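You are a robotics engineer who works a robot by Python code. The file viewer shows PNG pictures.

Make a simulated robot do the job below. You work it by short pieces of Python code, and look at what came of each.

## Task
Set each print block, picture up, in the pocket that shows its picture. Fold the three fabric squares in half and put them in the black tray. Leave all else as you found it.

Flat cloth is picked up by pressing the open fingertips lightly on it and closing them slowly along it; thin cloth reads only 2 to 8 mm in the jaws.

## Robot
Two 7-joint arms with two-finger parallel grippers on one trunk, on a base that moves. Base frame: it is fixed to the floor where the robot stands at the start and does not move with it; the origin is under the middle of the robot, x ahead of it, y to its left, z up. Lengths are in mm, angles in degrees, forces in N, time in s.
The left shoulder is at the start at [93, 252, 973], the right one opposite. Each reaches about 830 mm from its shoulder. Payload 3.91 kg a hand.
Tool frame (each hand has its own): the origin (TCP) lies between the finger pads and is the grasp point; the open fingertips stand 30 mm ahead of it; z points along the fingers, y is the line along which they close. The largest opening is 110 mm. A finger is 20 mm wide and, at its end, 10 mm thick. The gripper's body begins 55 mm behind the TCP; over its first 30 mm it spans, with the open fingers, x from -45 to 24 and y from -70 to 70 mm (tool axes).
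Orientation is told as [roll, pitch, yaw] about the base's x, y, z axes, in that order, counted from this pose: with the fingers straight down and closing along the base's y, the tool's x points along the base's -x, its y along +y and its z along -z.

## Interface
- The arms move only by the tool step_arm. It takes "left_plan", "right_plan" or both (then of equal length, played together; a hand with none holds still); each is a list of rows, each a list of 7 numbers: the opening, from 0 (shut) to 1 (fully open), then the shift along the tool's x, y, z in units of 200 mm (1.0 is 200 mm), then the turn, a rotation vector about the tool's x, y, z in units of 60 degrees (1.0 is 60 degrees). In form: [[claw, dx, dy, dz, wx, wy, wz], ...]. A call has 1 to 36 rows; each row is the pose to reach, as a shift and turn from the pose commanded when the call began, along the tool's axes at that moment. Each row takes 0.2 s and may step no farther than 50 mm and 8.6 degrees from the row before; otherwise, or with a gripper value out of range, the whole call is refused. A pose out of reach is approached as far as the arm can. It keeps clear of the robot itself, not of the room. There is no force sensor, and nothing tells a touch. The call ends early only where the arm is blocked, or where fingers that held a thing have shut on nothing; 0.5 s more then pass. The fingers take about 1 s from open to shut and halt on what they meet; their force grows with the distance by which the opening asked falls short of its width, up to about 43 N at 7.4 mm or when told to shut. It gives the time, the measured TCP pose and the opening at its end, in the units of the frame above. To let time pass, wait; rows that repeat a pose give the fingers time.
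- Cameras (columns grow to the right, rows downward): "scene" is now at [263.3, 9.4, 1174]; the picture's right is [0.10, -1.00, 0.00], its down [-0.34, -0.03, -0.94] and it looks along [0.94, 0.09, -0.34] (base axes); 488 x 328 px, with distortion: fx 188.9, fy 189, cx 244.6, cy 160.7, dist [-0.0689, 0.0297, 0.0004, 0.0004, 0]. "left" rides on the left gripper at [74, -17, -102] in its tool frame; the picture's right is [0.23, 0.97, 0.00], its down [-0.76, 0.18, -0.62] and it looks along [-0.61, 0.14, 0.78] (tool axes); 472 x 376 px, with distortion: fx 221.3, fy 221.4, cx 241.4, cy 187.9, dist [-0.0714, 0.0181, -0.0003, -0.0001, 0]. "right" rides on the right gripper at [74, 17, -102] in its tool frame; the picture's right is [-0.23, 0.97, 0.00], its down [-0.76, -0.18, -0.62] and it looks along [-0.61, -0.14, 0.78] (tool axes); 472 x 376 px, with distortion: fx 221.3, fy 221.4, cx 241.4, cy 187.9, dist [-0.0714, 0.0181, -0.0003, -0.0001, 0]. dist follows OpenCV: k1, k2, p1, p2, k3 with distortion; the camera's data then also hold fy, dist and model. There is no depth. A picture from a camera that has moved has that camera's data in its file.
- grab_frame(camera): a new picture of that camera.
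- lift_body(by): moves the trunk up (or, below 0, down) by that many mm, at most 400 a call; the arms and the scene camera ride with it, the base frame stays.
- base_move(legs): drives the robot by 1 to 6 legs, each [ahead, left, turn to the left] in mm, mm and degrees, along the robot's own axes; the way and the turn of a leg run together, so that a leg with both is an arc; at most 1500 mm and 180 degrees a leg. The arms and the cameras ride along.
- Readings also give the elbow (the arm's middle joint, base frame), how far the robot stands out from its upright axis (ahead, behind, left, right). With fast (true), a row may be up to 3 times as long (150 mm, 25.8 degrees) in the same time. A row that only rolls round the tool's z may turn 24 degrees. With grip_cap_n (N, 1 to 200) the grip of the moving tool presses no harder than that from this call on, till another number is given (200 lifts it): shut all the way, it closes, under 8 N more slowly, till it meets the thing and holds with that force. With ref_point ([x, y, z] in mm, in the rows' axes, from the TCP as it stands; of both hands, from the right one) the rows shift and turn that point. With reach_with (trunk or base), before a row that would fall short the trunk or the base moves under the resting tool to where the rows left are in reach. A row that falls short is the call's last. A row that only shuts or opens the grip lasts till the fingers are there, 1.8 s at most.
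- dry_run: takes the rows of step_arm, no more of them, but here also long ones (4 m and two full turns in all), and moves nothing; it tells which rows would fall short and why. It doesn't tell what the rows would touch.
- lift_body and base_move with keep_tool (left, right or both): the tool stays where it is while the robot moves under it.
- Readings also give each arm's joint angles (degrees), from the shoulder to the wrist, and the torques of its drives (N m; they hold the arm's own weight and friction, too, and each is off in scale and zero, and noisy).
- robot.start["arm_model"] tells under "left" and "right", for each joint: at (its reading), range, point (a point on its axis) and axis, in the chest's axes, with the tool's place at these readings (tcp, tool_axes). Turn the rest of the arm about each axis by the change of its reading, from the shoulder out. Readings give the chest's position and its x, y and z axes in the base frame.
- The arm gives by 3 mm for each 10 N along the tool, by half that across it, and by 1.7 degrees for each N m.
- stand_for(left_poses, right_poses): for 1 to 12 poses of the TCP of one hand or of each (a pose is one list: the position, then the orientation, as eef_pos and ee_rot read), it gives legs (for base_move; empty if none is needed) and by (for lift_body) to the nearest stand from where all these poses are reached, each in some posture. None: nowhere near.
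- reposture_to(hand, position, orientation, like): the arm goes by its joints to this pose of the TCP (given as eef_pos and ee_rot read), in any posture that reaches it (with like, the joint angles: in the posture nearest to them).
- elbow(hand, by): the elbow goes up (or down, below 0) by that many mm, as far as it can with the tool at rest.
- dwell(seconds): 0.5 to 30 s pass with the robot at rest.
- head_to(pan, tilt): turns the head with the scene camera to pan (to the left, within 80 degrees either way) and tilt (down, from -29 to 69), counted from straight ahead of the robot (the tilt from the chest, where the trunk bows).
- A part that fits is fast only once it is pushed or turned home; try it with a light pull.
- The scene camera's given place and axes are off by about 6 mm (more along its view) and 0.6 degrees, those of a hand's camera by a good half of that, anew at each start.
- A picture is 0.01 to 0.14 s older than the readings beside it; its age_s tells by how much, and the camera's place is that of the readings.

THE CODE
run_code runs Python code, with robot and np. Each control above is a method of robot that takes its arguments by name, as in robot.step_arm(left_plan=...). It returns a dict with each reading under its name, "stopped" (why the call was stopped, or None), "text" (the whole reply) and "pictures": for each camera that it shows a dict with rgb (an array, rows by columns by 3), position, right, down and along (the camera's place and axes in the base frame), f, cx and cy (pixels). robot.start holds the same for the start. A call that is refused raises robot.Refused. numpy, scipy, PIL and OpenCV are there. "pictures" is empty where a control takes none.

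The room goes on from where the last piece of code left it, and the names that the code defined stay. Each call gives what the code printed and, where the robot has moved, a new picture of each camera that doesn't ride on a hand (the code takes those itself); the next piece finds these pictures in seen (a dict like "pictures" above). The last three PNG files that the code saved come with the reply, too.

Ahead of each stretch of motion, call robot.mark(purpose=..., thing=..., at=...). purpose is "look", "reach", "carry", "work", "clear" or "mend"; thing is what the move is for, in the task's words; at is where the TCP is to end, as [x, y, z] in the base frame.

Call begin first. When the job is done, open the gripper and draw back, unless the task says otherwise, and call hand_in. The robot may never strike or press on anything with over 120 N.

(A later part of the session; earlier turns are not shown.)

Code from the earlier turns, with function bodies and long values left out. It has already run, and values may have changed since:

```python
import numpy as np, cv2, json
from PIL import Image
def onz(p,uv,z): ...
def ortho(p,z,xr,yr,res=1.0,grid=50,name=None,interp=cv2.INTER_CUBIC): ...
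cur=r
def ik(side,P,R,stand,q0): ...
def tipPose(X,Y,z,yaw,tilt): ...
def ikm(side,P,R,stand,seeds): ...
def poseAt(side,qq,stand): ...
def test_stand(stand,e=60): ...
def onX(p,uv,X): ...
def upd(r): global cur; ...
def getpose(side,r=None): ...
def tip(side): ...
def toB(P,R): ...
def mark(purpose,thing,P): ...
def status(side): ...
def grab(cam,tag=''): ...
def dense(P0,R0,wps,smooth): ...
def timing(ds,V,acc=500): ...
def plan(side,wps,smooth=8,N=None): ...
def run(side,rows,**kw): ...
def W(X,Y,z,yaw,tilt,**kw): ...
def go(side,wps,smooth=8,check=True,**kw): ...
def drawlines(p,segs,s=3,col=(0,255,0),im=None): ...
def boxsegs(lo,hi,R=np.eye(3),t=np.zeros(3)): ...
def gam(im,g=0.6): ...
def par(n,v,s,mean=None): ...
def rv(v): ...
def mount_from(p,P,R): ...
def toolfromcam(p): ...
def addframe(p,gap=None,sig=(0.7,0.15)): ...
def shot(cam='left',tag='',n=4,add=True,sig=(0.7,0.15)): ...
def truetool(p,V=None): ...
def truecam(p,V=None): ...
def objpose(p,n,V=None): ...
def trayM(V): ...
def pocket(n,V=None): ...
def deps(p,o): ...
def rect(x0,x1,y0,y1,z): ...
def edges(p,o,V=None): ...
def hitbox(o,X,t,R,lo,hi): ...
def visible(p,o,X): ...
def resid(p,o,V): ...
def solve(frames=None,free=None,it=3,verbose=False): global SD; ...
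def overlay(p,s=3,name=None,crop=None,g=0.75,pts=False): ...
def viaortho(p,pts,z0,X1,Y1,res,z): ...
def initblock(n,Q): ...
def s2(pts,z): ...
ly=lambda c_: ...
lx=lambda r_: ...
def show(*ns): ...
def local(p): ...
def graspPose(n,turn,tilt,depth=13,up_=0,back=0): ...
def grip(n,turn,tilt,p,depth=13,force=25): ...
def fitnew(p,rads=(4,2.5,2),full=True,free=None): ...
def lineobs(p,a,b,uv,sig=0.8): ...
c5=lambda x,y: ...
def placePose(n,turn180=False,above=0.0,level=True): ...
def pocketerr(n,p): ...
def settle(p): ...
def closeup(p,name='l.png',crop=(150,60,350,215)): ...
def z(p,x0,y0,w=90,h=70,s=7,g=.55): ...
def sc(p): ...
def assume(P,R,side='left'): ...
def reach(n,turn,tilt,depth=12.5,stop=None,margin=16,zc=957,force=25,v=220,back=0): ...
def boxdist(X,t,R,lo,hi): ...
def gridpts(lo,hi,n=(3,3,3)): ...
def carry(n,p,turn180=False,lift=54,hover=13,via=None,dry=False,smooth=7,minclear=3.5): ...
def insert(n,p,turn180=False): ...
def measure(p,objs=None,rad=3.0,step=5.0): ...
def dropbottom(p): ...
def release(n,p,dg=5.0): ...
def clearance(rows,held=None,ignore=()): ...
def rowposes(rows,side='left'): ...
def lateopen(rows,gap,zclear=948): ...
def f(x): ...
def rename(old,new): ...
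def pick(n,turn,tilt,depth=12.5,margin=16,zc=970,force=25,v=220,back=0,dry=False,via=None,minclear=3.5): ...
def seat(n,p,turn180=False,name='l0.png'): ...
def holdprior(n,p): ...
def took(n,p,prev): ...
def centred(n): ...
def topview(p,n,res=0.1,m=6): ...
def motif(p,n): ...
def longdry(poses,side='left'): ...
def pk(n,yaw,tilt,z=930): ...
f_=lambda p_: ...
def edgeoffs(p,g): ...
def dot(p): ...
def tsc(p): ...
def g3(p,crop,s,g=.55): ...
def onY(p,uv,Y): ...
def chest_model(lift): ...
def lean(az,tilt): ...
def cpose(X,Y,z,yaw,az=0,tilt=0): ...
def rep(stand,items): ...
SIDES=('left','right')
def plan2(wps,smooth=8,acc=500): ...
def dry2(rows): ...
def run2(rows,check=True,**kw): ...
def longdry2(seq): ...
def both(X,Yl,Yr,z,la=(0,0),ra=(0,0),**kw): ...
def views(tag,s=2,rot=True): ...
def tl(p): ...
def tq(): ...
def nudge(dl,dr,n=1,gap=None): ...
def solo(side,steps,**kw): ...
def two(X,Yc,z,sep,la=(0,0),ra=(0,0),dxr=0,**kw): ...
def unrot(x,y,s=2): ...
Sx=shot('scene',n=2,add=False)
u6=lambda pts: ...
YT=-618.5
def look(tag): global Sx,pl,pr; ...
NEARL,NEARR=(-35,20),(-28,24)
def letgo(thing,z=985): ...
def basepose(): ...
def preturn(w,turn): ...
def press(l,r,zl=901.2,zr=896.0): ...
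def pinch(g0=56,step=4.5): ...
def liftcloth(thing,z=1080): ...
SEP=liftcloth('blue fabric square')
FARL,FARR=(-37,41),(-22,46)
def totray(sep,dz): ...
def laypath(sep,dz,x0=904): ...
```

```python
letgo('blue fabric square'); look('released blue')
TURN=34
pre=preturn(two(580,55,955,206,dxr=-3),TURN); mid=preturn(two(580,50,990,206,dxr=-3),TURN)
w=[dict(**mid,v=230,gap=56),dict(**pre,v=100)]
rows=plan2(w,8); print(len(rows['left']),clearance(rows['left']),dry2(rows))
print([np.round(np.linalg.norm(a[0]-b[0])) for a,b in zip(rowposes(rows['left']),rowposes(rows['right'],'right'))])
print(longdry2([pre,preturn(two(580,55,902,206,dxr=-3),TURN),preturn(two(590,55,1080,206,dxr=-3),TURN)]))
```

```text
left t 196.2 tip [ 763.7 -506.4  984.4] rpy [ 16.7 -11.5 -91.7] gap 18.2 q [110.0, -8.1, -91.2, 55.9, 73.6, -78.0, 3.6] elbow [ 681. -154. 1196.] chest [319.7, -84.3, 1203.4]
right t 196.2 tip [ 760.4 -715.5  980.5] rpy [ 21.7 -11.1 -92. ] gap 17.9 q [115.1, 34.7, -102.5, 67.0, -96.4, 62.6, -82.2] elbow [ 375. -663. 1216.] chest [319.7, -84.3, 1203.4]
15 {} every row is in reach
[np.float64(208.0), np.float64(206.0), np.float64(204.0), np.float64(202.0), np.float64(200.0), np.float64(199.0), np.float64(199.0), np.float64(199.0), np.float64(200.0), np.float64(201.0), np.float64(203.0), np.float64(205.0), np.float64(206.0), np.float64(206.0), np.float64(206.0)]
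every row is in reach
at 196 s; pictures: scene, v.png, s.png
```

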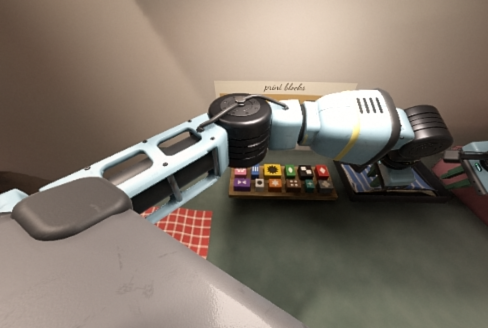

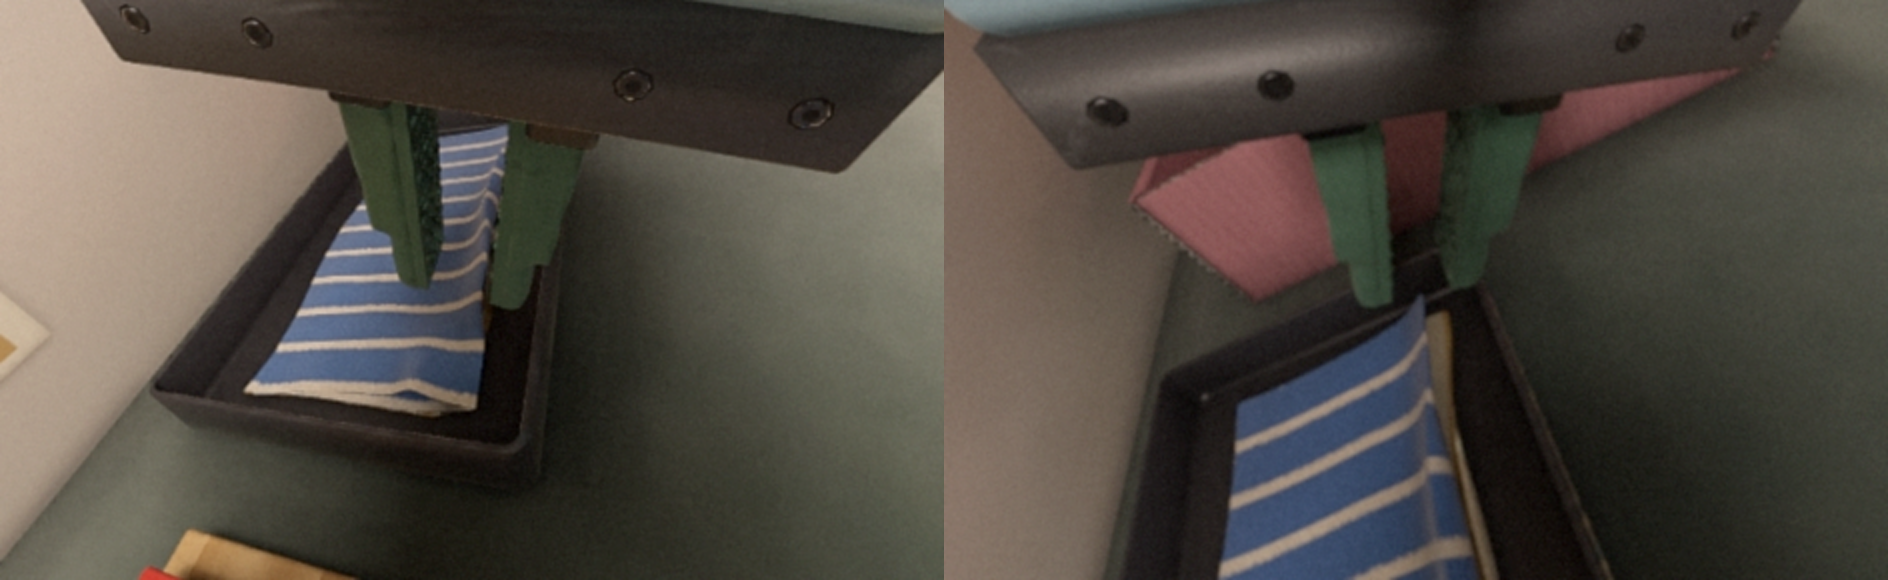

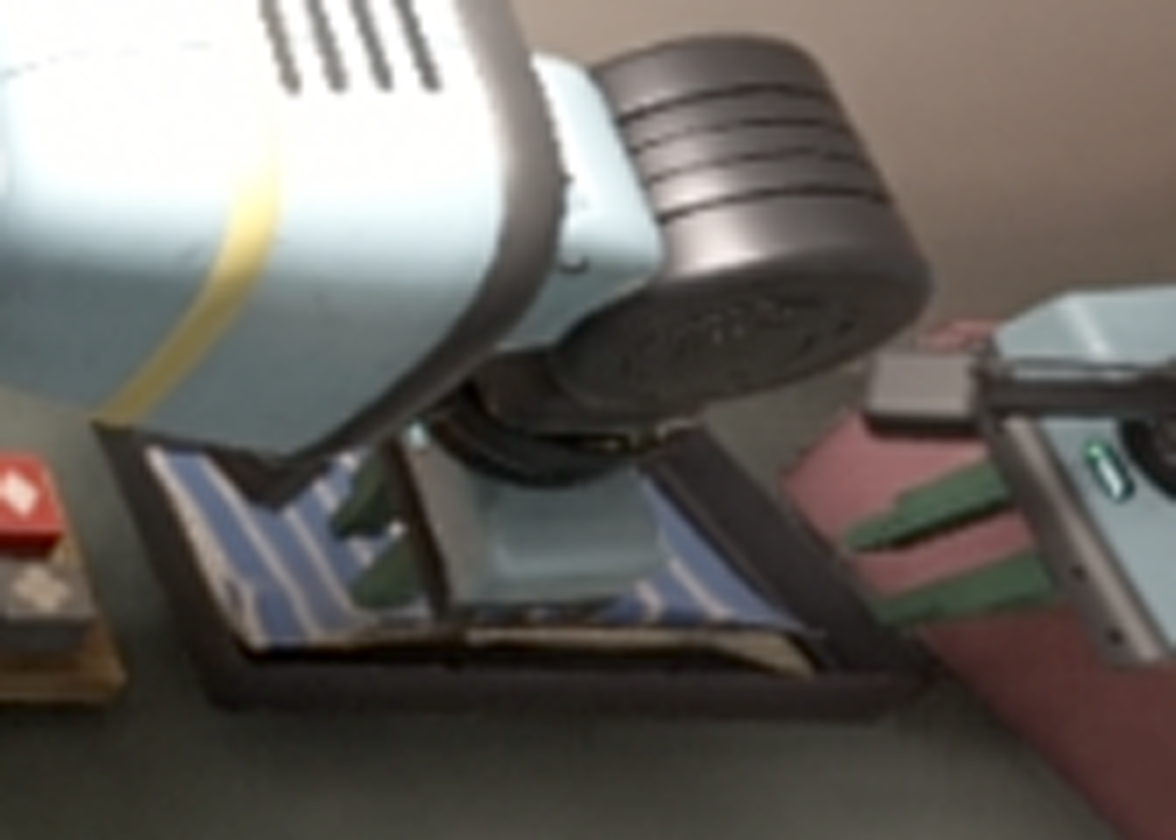

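```python
import inspect
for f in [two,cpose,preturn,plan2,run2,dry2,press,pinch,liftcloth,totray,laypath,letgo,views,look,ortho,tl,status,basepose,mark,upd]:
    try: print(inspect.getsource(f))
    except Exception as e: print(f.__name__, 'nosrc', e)
print(len(rows), TURN); print(pre); print(mid)
status()
```

```text
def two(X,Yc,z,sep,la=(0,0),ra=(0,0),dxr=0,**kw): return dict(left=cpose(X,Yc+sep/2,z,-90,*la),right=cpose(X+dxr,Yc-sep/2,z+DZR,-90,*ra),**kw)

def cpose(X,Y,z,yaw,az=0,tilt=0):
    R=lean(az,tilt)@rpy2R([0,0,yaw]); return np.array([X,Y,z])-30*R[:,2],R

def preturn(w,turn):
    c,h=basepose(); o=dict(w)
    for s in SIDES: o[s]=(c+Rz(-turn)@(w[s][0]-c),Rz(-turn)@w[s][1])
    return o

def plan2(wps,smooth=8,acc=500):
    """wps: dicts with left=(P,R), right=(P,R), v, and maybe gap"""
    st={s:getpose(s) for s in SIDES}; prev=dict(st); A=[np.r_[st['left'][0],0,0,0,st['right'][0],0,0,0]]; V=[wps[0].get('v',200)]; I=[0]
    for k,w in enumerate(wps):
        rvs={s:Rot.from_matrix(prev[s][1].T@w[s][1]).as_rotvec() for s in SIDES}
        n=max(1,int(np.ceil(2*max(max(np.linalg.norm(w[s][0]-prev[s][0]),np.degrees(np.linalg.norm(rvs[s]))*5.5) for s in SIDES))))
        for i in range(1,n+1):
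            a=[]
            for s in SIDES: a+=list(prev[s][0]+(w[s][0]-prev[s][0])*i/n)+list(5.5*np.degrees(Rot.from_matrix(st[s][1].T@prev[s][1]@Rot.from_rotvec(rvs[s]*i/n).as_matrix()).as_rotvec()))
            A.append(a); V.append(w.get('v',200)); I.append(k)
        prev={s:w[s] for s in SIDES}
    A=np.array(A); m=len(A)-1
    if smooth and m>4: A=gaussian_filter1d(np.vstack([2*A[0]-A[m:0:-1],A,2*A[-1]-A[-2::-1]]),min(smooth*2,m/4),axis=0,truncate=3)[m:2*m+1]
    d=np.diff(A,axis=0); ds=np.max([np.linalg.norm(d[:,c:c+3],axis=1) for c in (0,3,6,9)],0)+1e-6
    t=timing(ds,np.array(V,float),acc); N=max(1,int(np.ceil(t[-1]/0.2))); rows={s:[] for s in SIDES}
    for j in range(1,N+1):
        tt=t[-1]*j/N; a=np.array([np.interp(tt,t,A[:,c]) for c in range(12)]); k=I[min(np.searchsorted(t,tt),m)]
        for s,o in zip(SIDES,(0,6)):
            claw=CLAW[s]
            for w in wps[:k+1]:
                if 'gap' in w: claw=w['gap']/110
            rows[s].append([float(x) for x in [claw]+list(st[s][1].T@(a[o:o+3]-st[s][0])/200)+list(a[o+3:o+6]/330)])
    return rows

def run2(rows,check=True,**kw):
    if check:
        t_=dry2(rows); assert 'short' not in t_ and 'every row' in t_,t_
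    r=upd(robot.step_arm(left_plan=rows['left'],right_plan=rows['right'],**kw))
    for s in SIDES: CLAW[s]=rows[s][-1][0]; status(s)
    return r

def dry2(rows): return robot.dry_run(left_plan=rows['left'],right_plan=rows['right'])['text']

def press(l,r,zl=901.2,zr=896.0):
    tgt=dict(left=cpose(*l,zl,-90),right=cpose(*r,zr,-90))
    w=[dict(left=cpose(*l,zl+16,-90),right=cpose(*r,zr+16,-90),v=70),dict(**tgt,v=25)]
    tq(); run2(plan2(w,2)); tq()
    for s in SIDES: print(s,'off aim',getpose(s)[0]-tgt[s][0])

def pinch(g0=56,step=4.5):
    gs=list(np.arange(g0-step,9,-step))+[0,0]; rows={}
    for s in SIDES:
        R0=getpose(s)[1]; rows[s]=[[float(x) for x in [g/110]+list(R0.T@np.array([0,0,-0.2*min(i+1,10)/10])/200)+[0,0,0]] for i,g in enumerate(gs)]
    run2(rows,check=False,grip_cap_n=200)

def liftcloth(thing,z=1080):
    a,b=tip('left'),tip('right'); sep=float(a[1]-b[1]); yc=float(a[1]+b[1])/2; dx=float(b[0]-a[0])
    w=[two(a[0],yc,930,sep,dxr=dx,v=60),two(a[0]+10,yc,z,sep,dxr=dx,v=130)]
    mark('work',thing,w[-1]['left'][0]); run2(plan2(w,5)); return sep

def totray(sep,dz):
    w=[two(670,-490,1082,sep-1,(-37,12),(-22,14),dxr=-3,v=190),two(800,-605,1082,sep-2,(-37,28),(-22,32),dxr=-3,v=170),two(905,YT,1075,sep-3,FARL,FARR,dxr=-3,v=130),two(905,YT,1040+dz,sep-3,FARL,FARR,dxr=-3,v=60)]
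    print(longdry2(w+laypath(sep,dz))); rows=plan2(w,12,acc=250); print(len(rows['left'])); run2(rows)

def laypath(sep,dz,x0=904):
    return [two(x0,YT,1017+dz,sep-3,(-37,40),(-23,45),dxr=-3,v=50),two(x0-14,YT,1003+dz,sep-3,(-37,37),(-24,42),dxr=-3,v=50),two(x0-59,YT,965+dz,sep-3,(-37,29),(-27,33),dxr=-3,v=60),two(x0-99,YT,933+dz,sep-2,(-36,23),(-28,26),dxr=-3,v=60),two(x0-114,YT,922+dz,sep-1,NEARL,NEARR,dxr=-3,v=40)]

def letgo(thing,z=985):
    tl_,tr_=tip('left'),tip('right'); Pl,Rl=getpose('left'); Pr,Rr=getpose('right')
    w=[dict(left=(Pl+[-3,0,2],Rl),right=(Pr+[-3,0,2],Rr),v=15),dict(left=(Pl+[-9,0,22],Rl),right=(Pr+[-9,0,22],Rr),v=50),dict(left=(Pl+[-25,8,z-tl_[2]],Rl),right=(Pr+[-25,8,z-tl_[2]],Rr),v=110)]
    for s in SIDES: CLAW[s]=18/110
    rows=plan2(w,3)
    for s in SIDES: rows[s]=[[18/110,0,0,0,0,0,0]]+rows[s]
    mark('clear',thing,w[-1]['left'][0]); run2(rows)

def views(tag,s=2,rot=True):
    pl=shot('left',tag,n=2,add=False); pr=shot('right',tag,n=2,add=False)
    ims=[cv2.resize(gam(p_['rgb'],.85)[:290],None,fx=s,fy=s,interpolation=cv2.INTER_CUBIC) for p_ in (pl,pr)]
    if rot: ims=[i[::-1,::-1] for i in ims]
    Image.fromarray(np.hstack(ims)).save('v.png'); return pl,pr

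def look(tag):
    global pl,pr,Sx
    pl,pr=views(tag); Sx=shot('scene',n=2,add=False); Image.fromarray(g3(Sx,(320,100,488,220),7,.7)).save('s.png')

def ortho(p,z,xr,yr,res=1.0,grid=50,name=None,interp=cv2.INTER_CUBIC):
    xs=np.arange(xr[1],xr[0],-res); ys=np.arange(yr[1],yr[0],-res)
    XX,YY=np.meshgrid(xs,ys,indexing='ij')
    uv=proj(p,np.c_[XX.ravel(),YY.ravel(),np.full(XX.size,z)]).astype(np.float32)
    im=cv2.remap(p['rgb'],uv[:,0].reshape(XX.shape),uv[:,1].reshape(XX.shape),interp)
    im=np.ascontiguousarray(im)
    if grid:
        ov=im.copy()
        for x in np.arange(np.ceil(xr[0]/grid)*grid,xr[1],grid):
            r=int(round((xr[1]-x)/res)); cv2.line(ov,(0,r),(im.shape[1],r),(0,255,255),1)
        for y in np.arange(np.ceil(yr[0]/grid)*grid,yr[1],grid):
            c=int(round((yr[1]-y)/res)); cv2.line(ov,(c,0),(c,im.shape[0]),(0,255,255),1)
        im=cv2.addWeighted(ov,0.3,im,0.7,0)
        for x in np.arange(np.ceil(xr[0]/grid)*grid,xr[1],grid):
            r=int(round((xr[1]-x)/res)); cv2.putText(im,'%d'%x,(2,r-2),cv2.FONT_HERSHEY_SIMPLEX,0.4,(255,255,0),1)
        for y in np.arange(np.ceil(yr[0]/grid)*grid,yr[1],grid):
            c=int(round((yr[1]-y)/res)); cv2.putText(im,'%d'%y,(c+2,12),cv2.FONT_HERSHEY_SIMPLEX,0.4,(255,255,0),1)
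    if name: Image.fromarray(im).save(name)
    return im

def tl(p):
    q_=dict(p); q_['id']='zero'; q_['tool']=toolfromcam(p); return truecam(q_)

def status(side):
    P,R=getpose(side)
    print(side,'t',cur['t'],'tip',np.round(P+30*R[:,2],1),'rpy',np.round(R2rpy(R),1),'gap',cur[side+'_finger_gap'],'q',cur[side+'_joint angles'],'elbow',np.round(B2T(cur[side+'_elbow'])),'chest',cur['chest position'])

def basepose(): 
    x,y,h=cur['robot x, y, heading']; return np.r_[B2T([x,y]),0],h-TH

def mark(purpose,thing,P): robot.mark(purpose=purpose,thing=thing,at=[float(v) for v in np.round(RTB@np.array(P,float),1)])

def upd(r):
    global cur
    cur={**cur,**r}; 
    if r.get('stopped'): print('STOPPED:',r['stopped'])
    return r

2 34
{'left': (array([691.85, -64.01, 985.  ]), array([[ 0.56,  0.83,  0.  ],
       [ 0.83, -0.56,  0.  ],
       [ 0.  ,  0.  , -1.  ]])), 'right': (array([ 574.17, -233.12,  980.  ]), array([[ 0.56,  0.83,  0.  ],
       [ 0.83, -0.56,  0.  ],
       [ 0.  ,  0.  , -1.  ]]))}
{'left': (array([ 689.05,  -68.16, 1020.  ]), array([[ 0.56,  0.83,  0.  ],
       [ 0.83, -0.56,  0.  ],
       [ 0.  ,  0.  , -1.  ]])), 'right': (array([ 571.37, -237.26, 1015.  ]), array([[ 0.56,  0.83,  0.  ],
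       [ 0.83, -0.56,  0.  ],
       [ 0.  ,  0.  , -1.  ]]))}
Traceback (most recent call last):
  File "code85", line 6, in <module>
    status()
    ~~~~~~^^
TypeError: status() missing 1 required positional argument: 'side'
at 196 s; pictures: none, as the robot has not moved
```

```python
print(len(rows['left']), rows['left'][-1], rows['right'][-1]); print([ (k.get('v'),k.get('gap'),np.round(k['left'][0]),np.round(k['right'][0])) for k in w])
print(dry2(rows))
mark('reach','red fabric square',cpose(580,158,903,-90)[0]); run2(rows)
upd(robot.base_move(legs=[[0,0,34]]))
for s in SIDES: status(s)
print(basepose())
pl,pr=views('pre red')
a=ortho(tl(pl),904,(430,740),(20,260),0.45,50); b=ortho(pr,899,(430,740),(-150,90),0.45,50)
Image.fromarray(np.hstack([a,b])).save('o.png')
```

```text
15 [0.509090909090909, 2.1554680035686538, -0.2797597005349512, -0.3947492046899026, 0.3240640798193887, 0.10718581135837107, 0.5606180579205912] [0.509090909090909, 2.333861558867122, -0.7747822588815569, -0.6481305851522472, 0.40278012788336054, 0.0774467201209486, 0.5602786725498194]
[(230, 56, array([ 689.,  -68., 1020.]), array([ 571., -237., 1015.])), (100, None, array([692., -64., 985.]), array([ 574., -233.,  980.]))]
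every row is in reach
left t 199.7 tip [691.1 -63.6 955.3] rpy [  -0.2    0.1 -123.7] gap 56.1 q [109.5, 65.1, -93.7, 136.6, 86.8, -87.5, -24.5] elbow [ 712.  243. 1192.] chest [319.8, -84.2, 1202.5]
right t 199.7 tip [ 573.6 -232.4  951.6] rpy [  -0.3   -0.1 -123.8] gap 55.9 q [116.5, 3.0, -99.5, 111.8, -87.1, 79.2, 24.1] elbow [ 494. -525. 1228.] chest [319.8, -84.2, 1202.5]
left t 201.5 tip [579.5 156.7 955.2] rpy [ -0.1   0.1 -90.1] gap 56.1 q [109.5, 65.1, -93.7, 136.6, 86.8, -87.4, -24.5] elbow [ 426.  424. 1192.] chest [319.0, -68.4, 1202.7]
right t 201.5 tip [575.4 -48.9 951.7] rpy [ -0.3  -0.2 -90.1] gap 55.9 q [116.6, 3.0, -99.5, 111.8, -87.0, 79.2, 24.0] elbow [ 672. -337. 1228.] chest [319.0, -68.4, 1202.7]
(array([ 271.67, -135.16,    0.  ]), 5.900000000000002)
at 202 s; pictures: scene, v.png, o.png
```

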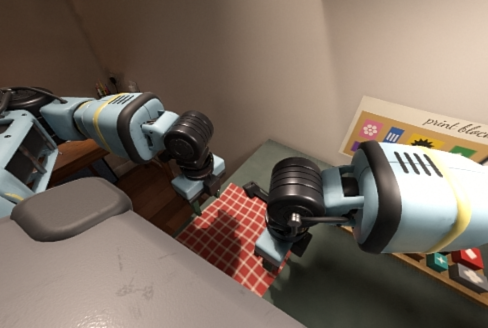

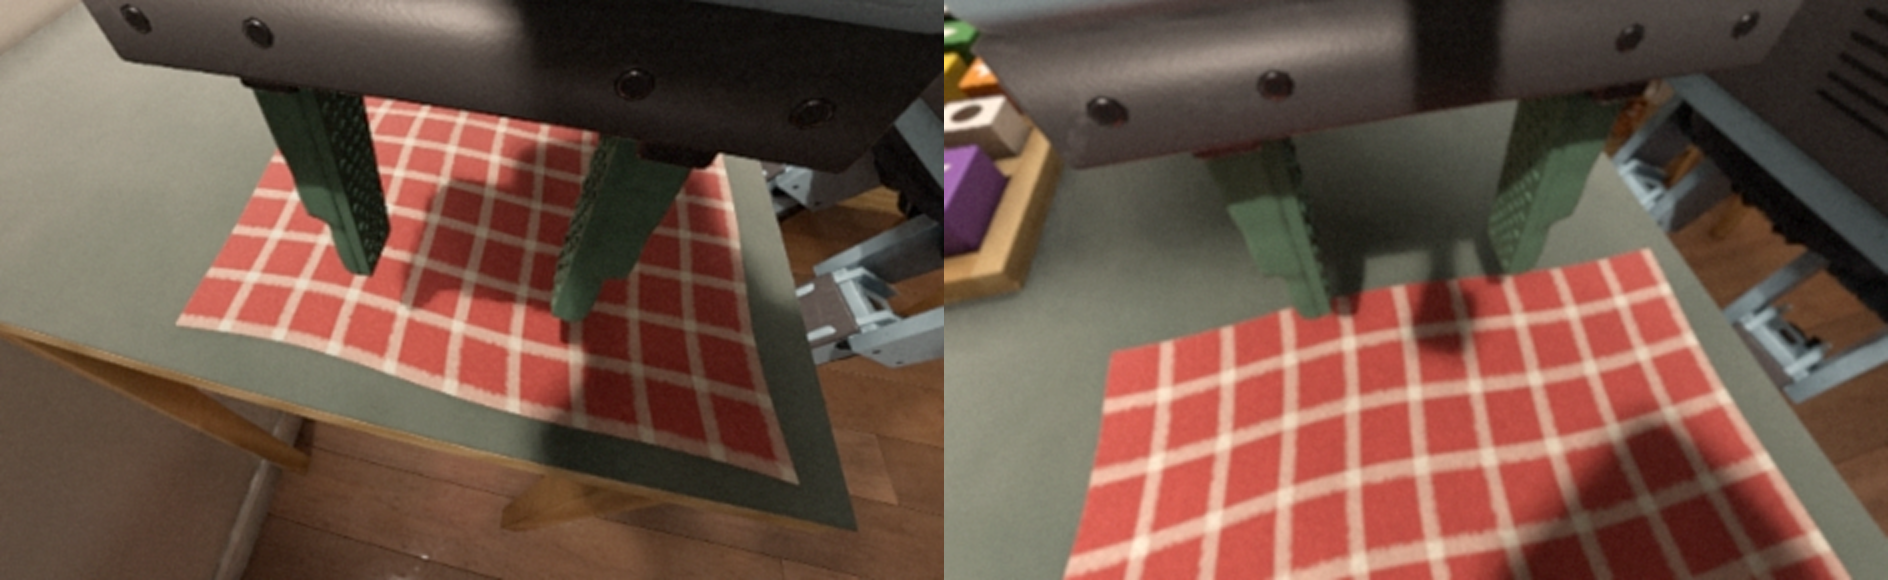

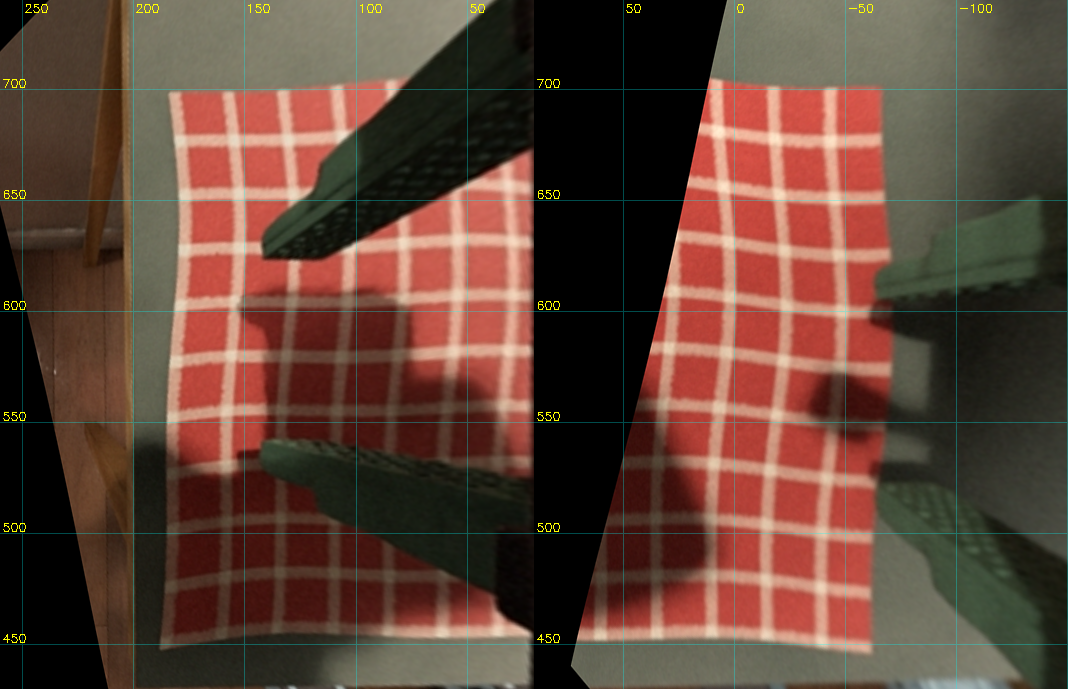

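```python
mark('reach','red fabric square',cpose(575.2,161.5,901.2,-90)[0])
press((575.2,161.5),(577.5,-48.5))
pl,pr=views('red pressed')
```

```text
left [11.79, 0.07, 8.14, -0.3, 0.07, -0.12, -0.04]
right [15.94, 0.93, 7.68, -0.05, -0.07, -0.04, -0.03]
left t 203.4 tip [575.1 161.6 903.4] rpy [  0.    0.3 -89.9] gap 56.1 q [102.5, 65.5, -97.3, 135.6, 77.5, -82.7, -24.8] elbow [ 422.  424. 1170.] chest [318.9, -69.1, 1202.8]
right t 203.4 tip [577.9 -48.3 898.9] rpy [  0.4   0.1 -90.1] gap 55.9 q [111.7, 2.0, -104.9, 110.3, -94.1, 75.6, 24.7] elbow [ 673. -331. 1198.] chest [318.9, -69.1, 1202.8]
left [10.27, 1.0, 6.3, 1.08, 0.12, 0.05, -0.01]
right [13.52, -1.15, 5.84, 0.43, -0.06, -0.23, -0.02]
left off aim [-0.1  -0.09  2.2 ]
right off aim [0.22 0.12 2.9 ]
at 203 s; pictures: scene, v.png
```

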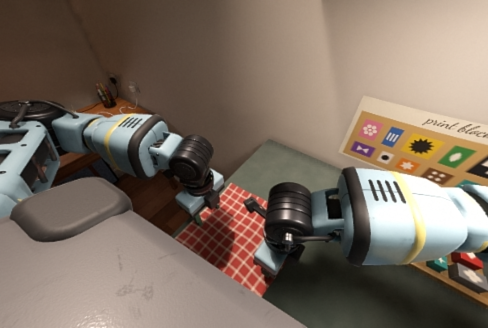

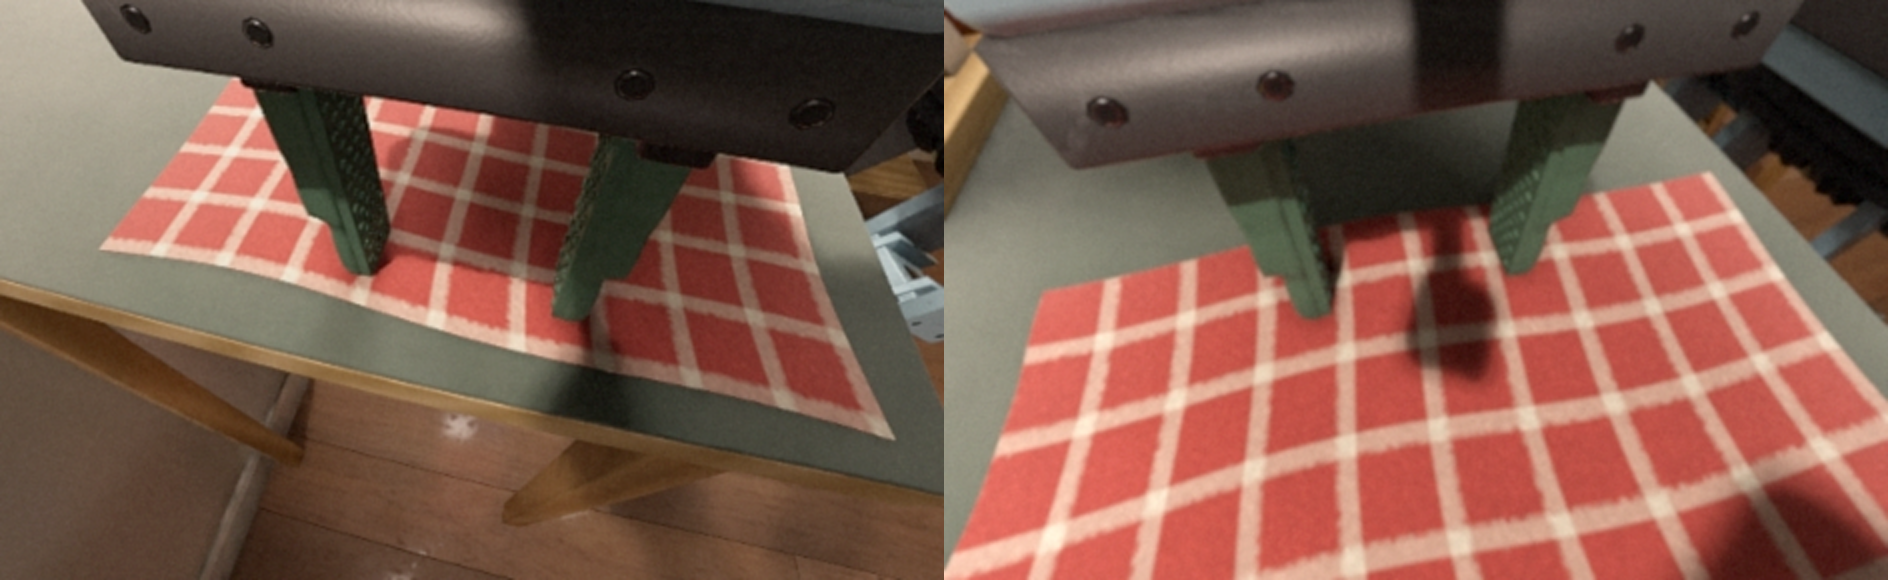

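```python
mark('work','red fabric square',getpose('left')[0]); pinch()
pl,pr=views('red pinched')
```

```text
left t 211.8 tip [573.5 160.6 903.6] rpy [ -0.1   0.1 -89.8] gap 3.4 q [102.3, 65.6, -97.1, 135.9, 77.5, -82.6, -24.4] elbow [ 421.  424. 1170.] chest [318.7, -68.9, 1202.7]
right t 211.8 tip [578.6 -46.8 900.4] rpy [  0.3   0.2 -89.9] gap 4.3 q [111.7, 2.0, -104.6, 109.9, -93.8, 75.7, 24.2] elbow [ 673. -331. 1197.] chest [318.7, -68.9, 1202.7]
at 212 s; pictures: scene, v.png
```

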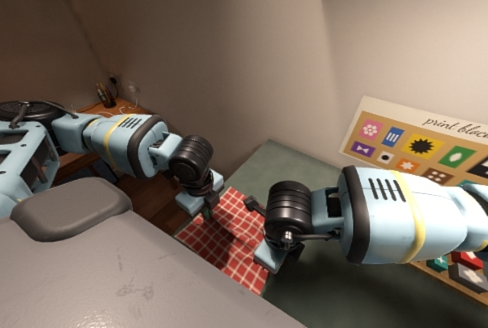

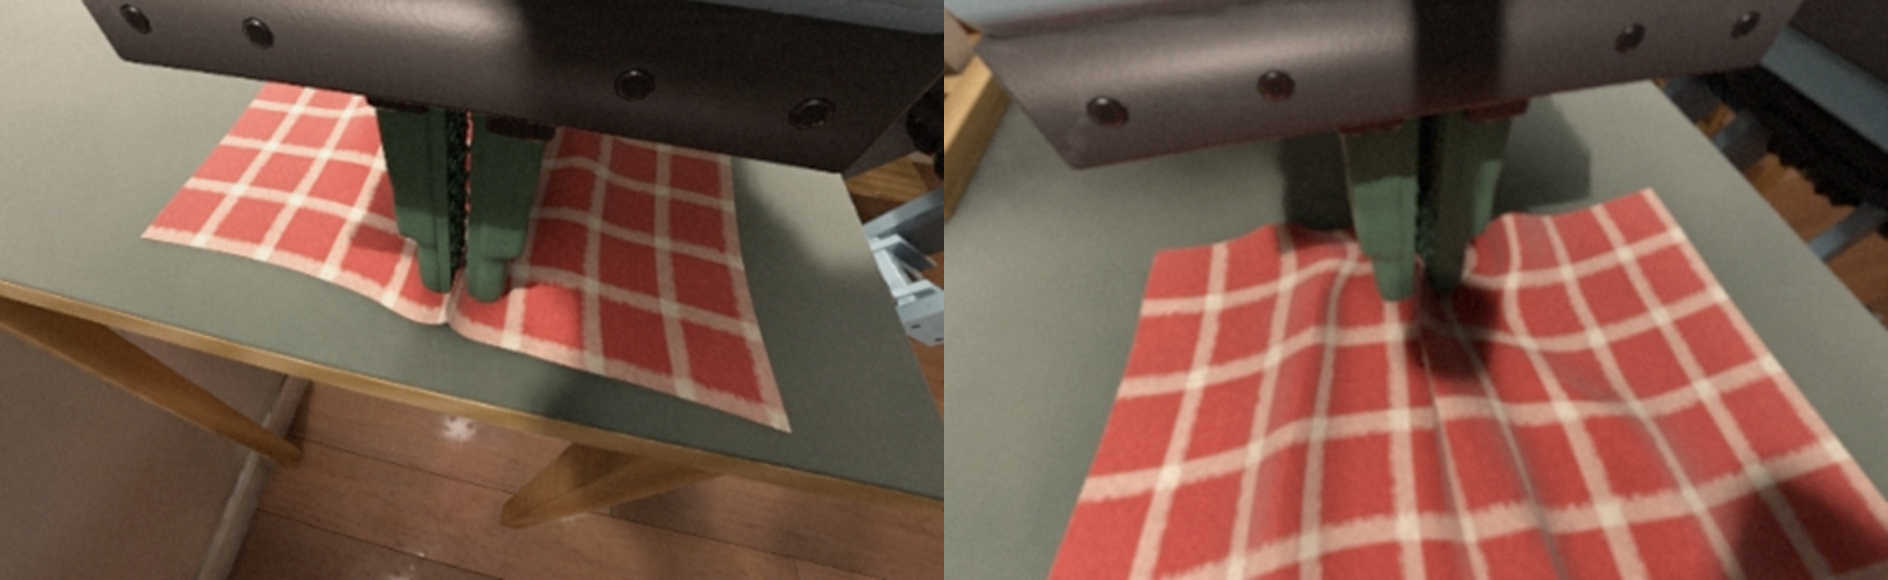

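```python
a=cv2.resize(gam(pl['rgb'],.7)[90:190,180:310],None,fx=7,fy=7,interpolation=cv2.INTER_CUBIC)[::-1,::-1]
b=cv2.resize(gam(pr['rgb'],.7)[80:180,170:300],None,fx=7,fy=7,interpolation=cv2.INTER_CUBIC)[::-1,::-1]
Image.fromarray(np.hstack([a,b])).save('z.png')
```

```text
at 212 s; pictures: z.png
```

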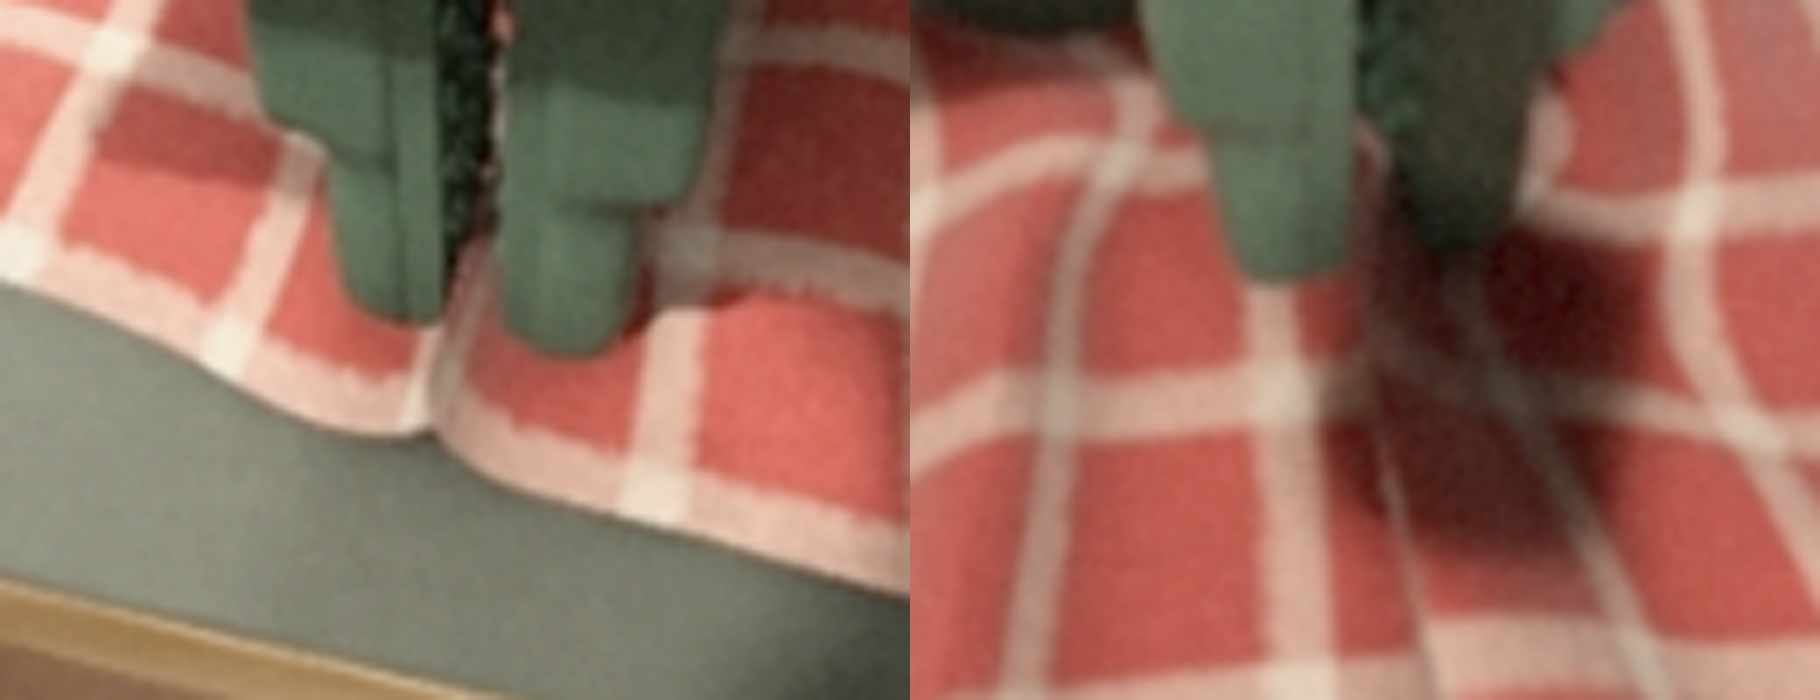

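```python
SEP=liftcloth('red fabric square'); print(SEP)
pl,pr=views('red lifted'); Sx=shot('scene',n=2,add=False); Image.fromarray(g3(Sx,(150,120,350,300),5,.7)).save('s.png')
```

```text
left t 214.1 tip [ 584.7  161.8 1077.5] rpy [  0.   -0.1 -90.4] gap 2.0 q [123.0, 64.1, -83.4, 132.2, 106.7, -99.4, -26.6] elbow [ 426.  420. 1238.] chest [319.3, -68.6, 1203.2]
right t 214.1 tip [ 588.3  -47.6 1071.2] rpy [ -0.4  -0.3 -90.2] gap 2.2 q [125.8, 4.7, -87.4, 107.3, -73.4, 89.1, 19.0] elbow [ 662. -347. 1288.] chest [319.3, -68.6, 1203.2]
207.3623555657059
at 216 s; pictures: scene, v.png, s.png
```

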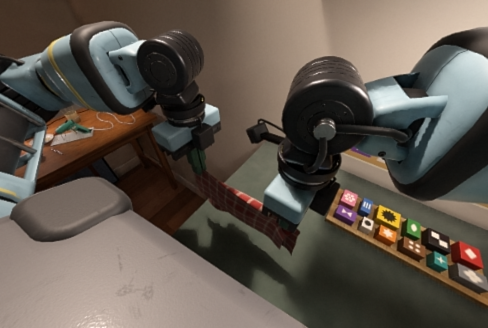

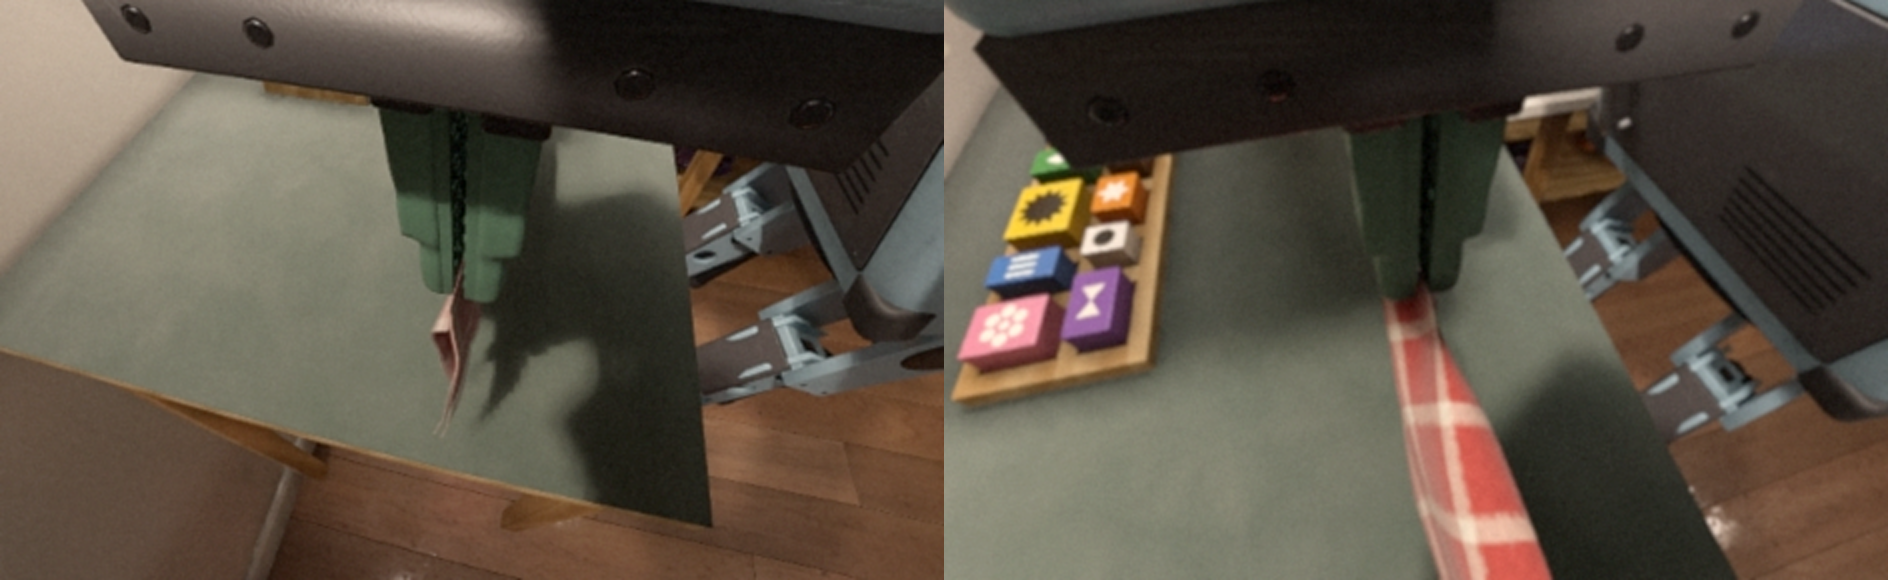

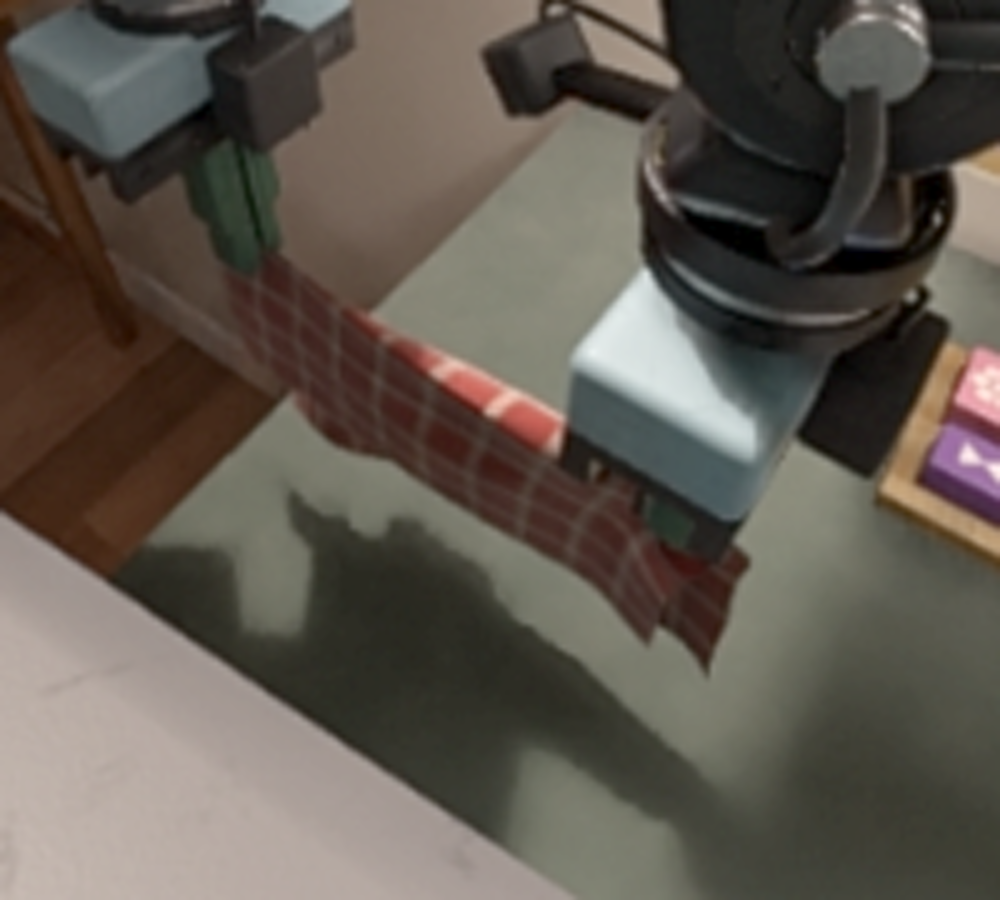

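```python
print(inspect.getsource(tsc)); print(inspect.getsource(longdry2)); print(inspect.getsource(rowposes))
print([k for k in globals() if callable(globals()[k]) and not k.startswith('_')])
Image.fromarray(g3(Sx,(240,190,320,270),12,.55)).save('s.png')
```

```text
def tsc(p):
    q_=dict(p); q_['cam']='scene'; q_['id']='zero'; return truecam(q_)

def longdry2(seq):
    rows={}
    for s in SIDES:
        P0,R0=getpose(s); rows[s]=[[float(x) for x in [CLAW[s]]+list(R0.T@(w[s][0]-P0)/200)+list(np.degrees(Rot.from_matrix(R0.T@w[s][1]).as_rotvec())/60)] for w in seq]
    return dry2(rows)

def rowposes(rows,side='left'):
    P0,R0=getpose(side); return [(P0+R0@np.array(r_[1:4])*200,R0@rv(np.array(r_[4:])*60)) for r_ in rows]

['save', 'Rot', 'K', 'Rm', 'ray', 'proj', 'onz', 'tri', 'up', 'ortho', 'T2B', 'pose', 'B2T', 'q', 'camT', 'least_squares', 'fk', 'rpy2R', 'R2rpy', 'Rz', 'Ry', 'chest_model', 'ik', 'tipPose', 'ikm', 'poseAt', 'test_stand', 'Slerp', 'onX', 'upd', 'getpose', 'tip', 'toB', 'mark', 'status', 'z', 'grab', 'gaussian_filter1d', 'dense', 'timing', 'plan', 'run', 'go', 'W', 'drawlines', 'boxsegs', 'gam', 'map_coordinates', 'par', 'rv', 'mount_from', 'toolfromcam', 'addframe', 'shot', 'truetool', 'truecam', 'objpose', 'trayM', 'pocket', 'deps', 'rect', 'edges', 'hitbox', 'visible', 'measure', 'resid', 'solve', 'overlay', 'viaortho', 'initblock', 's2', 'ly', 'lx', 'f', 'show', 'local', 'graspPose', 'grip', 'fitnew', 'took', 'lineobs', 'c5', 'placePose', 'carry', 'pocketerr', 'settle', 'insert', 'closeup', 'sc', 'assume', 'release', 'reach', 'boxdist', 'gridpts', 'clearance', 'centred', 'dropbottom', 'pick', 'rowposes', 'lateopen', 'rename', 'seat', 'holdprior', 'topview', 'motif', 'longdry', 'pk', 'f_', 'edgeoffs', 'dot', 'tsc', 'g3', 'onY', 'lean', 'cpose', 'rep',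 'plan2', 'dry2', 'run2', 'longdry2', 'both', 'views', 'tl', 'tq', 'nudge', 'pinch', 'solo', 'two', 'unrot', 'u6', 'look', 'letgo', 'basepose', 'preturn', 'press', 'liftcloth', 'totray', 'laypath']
at 216 s; pictures: s.png
```

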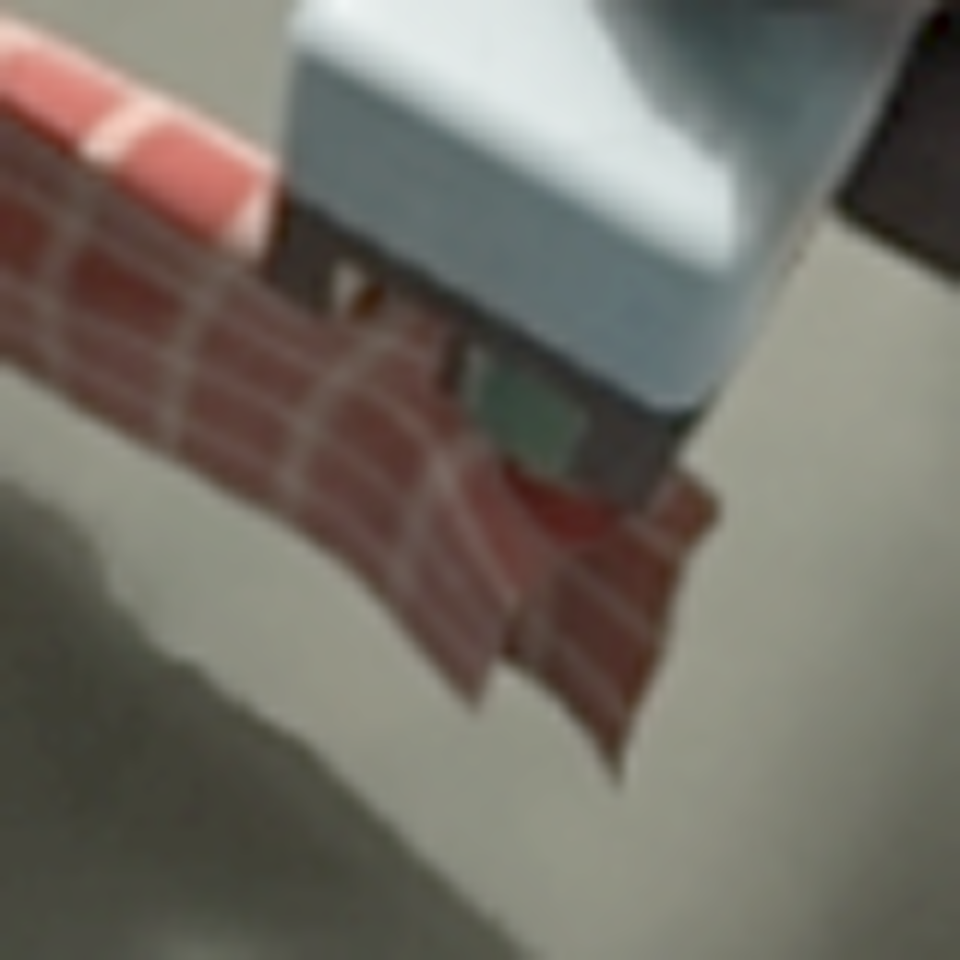

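```python
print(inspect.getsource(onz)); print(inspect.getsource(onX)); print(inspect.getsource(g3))
S=tsc(Sx); print(S['position'])
for nm,(u,v) in dict(nearR=(240+476/12-.5,190+712/12-.5),farR=(240+618/12-.5,190+785/12-.5),foldR=(240+720/12-.5,190+510/12-.5), notch=(240+560/12-.5,190+560/12-.5)).items():
    print(nm,[np.round(onz(S,u,v,z_)) for z_ in (950,960,1000,1040,1070)])
Image.fromarray(g3(Sx,(185,160,305,265),9,.55)).save('s.png')
```

```text
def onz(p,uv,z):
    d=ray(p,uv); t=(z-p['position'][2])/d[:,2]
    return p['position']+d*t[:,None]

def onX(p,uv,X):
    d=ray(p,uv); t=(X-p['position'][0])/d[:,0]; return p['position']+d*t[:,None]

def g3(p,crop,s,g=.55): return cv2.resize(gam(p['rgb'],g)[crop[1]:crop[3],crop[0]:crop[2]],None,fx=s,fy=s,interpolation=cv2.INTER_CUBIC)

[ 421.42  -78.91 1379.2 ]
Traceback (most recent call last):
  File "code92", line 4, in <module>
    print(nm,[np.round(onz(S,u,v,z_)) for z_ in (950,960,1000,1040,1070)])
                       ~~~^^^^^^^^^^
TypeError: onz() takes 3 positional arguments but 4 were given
at 216 s; pictures: none, as the robot has not moved
```

```python
for nm,(u,v) in dict(nearR=(240+476/12-.5,190+712/12-.5),farR=(240+618/12-.5,190+785/12-.5),foldR=(240+720/12-.5,190+510/12-.5), notch=(240+560/12-.5,190+560/12-.5)).items():
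    print(nm,[np.round(onz(S,np.array([[u,v]]),z_)[0]).tolist() for z_ in (950,960,1000,1040,1070)])
Image.fromarray(g3(Sx,(185,160,305,265),9,.55)).save('s.png')
```

```text
nearR [[590.0, -49.0, 950.0], [587.0, -50.0, 960.0], [571.0, -53.0, 1000.0], [555.0, -56.0, 1040.0], [543.0, -58.0, 1070.0]]
farR [[594.0, -77.0, 950.0], [590.0, -77.0, 960.0], [574.0, -77.0, 1000.0], [558.0, -77.0, 1040.0], [546.0, -77.0, 1070.0]]
foldR [[653.0, -69.0, 950.0], [647.0, -70.0, 960.0], [626.0, -71.0, 1000.0], [604.0, -71.0, 1040.0], [588.0, -72.0, 1070.0]]
notch [[625.0, -49.0, 950.0], [621.0, -49.0, 960.0], [602.0, -52.0, 1000.0], [583.0, -55.0, 1040.0], [568.0, -57.0, 1070.0]]
at 216 s; pictures: s.png
```

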